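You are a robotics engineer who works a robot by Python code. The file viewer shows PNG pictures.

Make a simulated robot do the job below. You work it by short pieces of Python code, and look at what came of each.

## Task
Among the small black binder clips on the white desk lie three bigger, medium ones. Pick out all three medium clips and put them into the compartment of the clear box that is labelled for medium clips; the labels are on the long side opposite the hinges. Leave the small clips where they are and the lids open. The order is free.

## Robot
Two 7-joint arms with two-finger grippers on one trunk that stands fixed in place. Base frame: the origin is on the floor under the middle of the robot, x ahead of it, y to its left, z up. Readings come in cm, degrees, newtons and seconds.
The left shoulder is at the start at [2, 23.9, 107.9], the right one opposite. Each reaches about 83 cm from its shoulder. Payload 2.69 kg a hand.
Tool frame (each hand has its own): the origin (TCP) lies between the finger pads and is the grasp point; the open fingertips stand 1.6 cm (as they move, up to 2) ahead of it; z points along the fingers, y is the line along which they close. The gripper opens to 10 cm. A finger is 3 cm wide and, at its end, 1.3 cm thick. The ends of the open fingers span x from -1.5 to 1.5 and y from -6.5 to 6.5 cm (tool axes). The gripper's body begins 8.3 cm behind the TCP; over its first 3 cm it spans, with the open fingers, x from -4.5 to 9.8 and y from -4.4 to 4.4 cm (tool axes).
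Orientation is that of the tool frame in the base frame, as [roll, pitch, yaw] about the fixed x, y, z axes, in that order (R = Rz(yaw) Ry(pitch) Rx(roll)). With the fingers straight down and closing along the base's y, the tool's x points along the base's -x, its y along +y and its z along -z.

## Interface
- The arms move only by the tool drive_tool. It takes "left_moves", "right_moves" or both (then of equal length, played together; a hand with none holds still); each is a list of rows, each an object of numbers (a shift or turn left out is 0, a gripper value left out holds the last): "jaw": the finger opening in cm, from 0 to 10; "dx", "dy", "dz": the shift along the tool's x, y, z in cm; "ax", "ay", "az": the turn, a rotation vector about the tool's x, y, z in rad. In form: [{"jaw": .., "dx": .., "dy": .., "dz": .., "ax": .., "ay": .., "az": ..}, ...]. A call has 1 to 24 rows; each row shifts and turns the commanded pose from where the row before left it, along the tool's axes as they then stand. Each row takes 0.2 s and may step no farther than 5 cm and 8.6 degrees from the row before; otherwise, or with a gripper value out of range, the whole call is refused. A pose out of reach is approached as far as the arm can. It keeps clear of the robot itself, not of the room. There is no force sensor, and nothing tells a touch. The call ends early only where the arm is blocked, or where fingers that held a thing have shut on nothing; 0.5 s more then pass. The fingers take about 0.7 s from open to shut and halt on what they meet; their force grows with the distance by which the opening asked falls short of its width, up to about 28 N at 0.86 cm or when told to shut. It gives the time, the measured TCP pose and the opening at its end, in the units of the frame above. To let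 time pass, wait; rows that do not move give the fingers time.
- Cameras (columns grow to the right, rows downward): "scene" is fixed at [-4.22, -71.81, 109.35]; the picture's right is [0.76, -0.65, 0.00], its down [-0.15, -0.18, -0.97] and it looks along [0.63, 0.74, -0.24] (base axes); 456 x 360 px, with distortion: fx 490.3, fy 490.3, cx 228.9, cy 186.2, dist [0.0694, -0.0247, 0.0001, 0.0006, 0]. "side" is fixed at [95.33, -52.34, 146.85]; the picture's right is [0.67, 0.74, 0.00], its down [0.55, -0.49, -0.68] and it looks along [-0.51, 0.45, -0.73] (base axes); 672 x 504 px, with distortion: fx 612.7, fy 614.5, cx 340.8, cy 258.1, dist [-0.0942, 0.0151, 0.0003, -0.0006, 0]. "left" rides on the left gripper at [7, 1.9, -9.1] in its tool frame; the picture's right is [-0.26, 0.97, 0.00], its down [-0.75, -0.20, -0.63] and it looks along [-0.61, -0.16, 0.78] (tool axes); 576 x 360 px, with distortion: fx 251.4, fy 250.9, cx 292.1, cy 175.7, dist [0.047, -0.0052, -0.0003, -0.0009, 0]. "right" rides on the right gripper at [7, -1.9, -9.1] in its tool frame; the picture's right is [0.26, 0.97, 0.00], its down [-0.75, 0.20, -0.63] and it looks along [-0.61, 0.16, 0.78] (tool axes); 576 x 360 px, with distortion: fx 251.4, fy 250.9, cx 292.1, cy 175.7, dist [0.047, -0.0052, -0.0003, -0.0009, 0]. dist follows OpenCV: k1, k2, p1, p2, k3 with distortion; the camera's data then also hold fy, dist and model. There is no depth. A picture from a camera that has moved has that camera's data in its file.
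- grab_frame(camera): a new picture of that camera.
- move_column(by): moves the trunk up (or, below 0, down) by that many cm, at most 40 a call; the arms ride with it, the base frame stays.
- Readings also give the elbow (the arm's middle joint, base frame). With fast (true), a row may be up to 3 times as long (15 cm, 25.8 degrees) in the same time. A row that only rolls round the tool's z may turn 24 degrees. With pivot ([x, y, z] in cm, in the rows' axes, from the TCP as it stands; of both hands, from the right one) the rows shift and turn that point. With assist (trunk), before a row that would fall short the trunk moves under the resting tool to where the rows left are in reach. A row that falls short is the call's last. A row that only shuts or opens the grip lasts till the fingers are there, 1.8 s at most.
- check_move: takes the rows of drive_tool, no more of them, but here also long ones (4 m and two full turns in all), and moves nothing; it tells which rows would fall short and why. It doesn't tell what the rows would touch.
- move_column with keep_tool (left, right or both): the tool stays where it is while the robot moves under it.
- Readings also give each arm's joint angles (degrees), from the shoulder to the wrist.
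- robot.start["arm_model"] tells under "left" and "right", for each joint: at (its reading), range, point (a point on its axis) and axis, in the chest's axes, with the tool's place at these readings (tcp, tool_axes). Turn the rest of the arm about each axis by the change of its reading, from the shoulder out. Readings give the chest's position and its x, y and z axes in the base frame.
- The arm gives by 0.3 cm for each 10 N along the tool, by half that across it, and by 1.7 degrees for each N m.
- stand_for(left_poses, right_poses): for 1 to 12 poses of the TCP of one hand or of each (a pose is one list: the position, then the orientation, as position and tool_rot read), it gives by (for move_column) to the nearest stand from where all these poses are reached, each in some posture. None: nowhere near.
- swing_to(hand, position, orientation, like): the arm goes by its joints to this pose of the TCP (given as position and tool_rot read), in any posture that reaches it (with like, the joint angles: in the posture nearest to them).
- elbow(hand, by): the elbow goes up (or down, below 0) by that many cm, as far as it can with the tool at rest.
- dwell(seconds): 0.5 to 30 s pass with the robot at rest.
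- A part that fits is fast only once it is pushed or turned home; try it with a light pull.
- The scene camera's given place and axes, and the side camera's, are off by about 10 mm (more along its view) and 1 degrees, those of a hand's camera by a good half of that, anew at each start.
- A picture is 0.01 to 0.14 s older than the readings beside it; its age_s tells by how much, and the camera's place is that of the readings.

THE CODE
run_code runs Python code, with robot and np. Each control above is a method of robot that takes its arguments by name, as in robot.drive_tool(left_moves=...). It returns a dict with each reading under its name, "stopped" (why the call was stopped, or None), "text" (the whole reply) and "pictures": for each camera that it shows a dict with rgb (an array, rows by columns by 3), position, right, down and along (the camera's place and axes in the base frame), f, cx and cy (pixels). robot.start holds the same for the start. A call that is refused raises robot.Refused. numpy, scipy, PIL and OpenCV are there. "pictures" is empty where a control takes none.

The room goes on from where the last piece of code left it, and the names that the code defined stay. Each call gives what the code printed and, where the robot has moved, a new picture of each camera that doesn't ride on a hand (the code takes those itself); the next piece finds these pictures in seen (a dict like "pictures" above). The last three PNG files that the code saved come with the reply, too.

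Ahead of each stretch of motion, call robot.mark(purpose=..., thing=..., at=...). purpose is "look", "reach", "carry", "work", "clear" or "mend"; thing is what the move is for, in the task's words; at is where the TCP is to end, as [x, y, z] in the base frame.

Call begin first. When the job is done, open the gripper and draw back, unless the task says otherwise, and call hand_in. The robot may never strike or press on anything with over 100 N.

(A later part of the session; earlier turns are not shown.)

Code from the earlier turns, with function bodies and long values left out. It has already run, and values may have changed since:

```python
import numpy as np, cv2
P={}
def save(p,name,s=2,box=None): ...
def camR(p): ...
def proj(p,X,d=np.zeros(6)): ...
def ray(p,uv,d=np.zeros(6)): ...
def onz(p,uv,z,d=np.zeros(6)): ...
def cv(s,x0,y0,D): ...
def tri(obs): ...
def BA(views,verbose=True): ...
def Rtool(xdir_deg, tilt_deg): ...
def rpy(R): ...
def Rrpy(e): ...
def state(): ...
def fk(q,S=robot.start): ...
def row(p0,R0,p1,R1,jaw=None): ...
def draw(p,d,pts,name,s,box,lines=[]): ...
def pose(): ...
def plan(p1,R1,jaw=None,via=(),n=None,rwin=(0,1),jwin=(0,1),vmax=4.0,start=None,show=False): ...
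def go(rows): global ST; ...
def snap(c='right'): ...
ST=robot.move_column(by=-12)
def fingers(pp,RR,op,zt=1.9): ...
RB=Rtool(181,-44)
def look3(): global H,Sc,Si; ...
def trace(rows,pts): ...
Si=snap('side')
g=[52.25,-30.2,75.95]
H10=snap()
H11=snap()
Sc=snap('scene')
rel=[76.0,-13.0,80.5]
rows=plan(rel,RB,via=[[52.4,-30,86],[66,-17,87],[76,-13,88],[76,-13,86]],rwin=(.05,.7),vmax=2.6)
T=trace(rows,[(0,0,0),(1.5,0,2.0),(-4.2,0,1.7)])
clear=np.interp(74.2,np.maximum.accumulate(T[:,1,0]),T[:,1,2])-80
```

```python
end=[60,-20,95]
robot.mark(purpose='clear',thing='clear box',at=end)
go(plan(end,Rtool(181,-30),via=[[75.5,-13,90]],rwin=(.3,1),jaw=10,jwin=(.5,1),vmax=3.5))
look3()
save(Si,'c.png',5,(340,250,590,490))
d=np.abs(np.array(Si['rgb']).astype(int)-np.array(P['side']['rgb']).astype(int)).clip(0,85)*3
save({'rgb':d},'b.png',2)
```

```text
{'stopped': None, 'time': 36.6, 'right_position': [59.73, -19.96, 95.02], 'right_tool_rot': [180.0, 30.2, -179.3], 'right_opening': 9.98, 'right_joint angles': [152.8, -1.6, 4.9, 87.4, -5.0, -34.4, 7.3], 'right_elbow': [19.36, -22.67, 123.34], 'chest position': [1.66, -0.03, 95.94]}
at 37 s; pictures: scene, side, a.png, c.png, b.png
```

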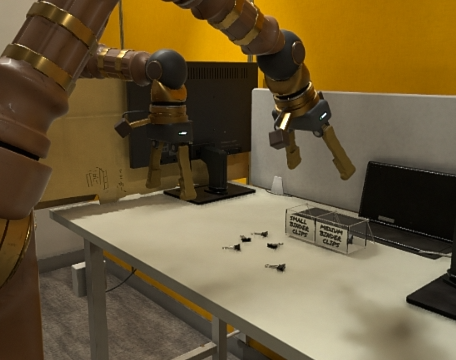

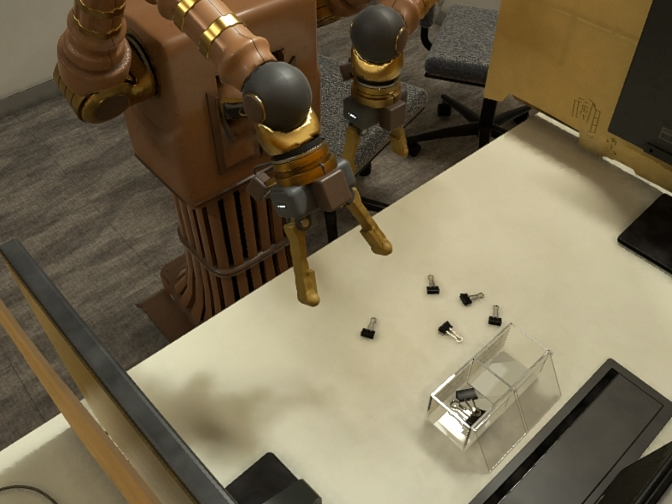

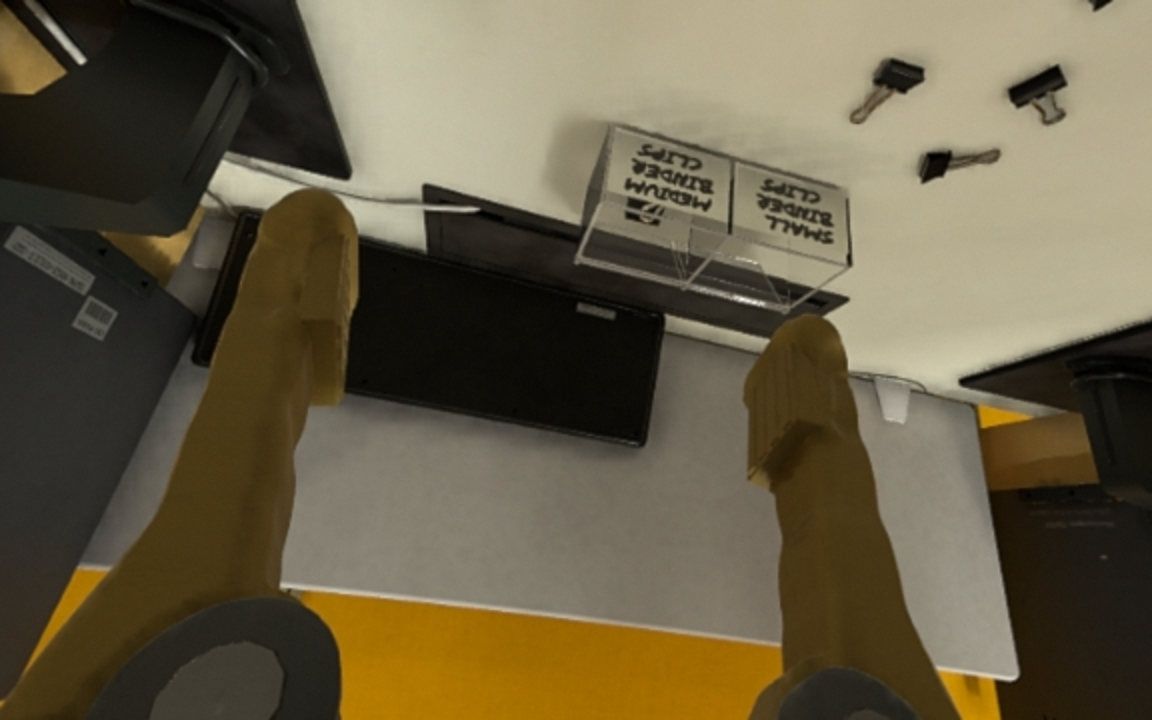

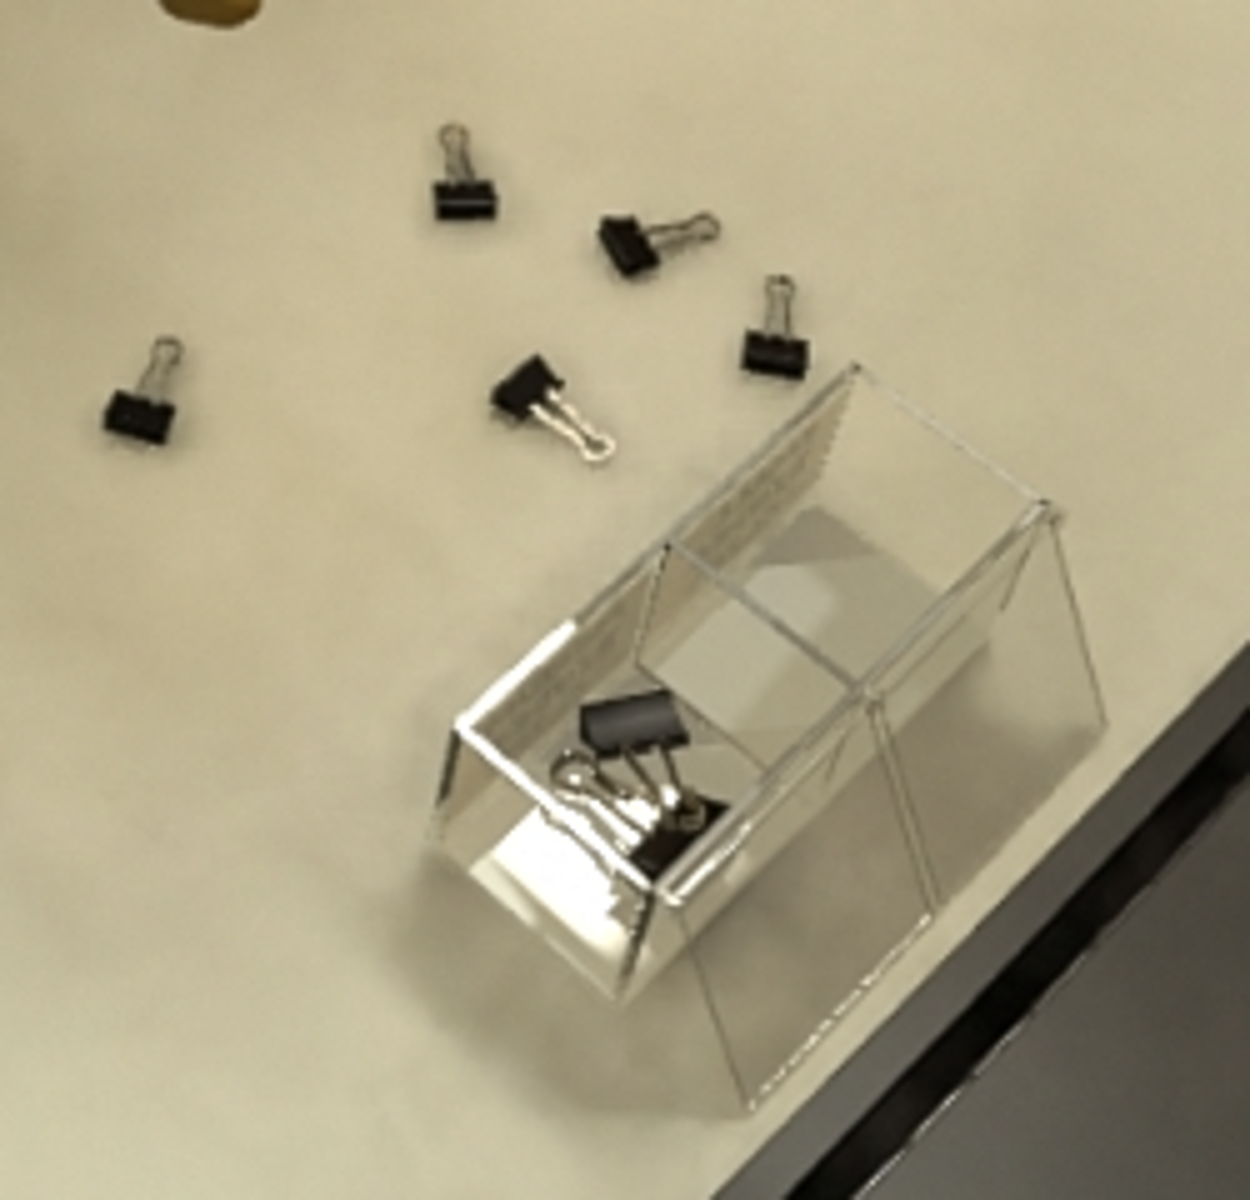

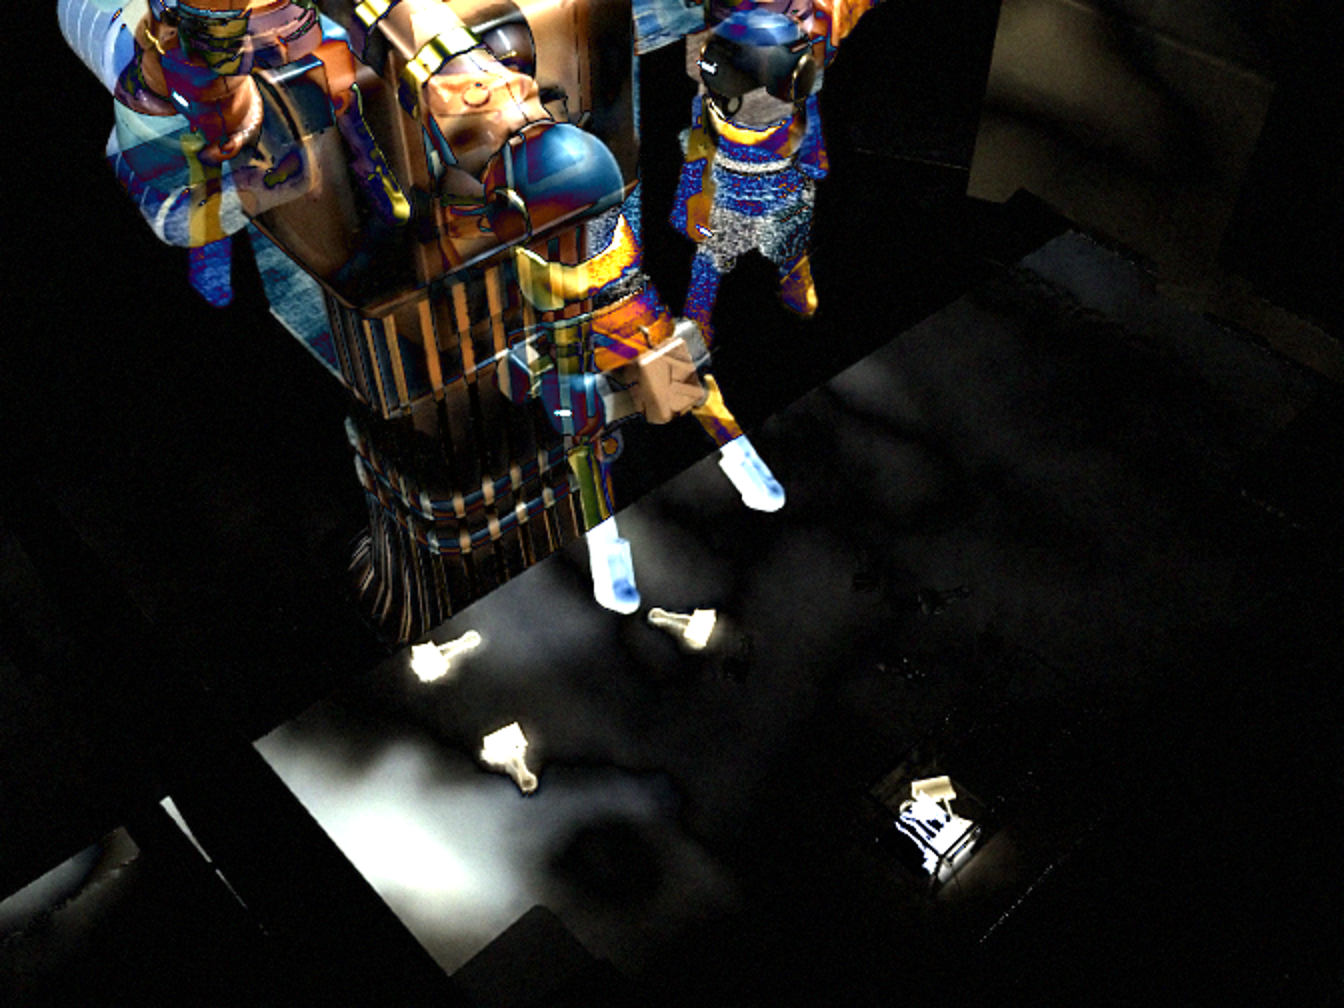

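Request:
hand_in()

```text
Handed in.
```

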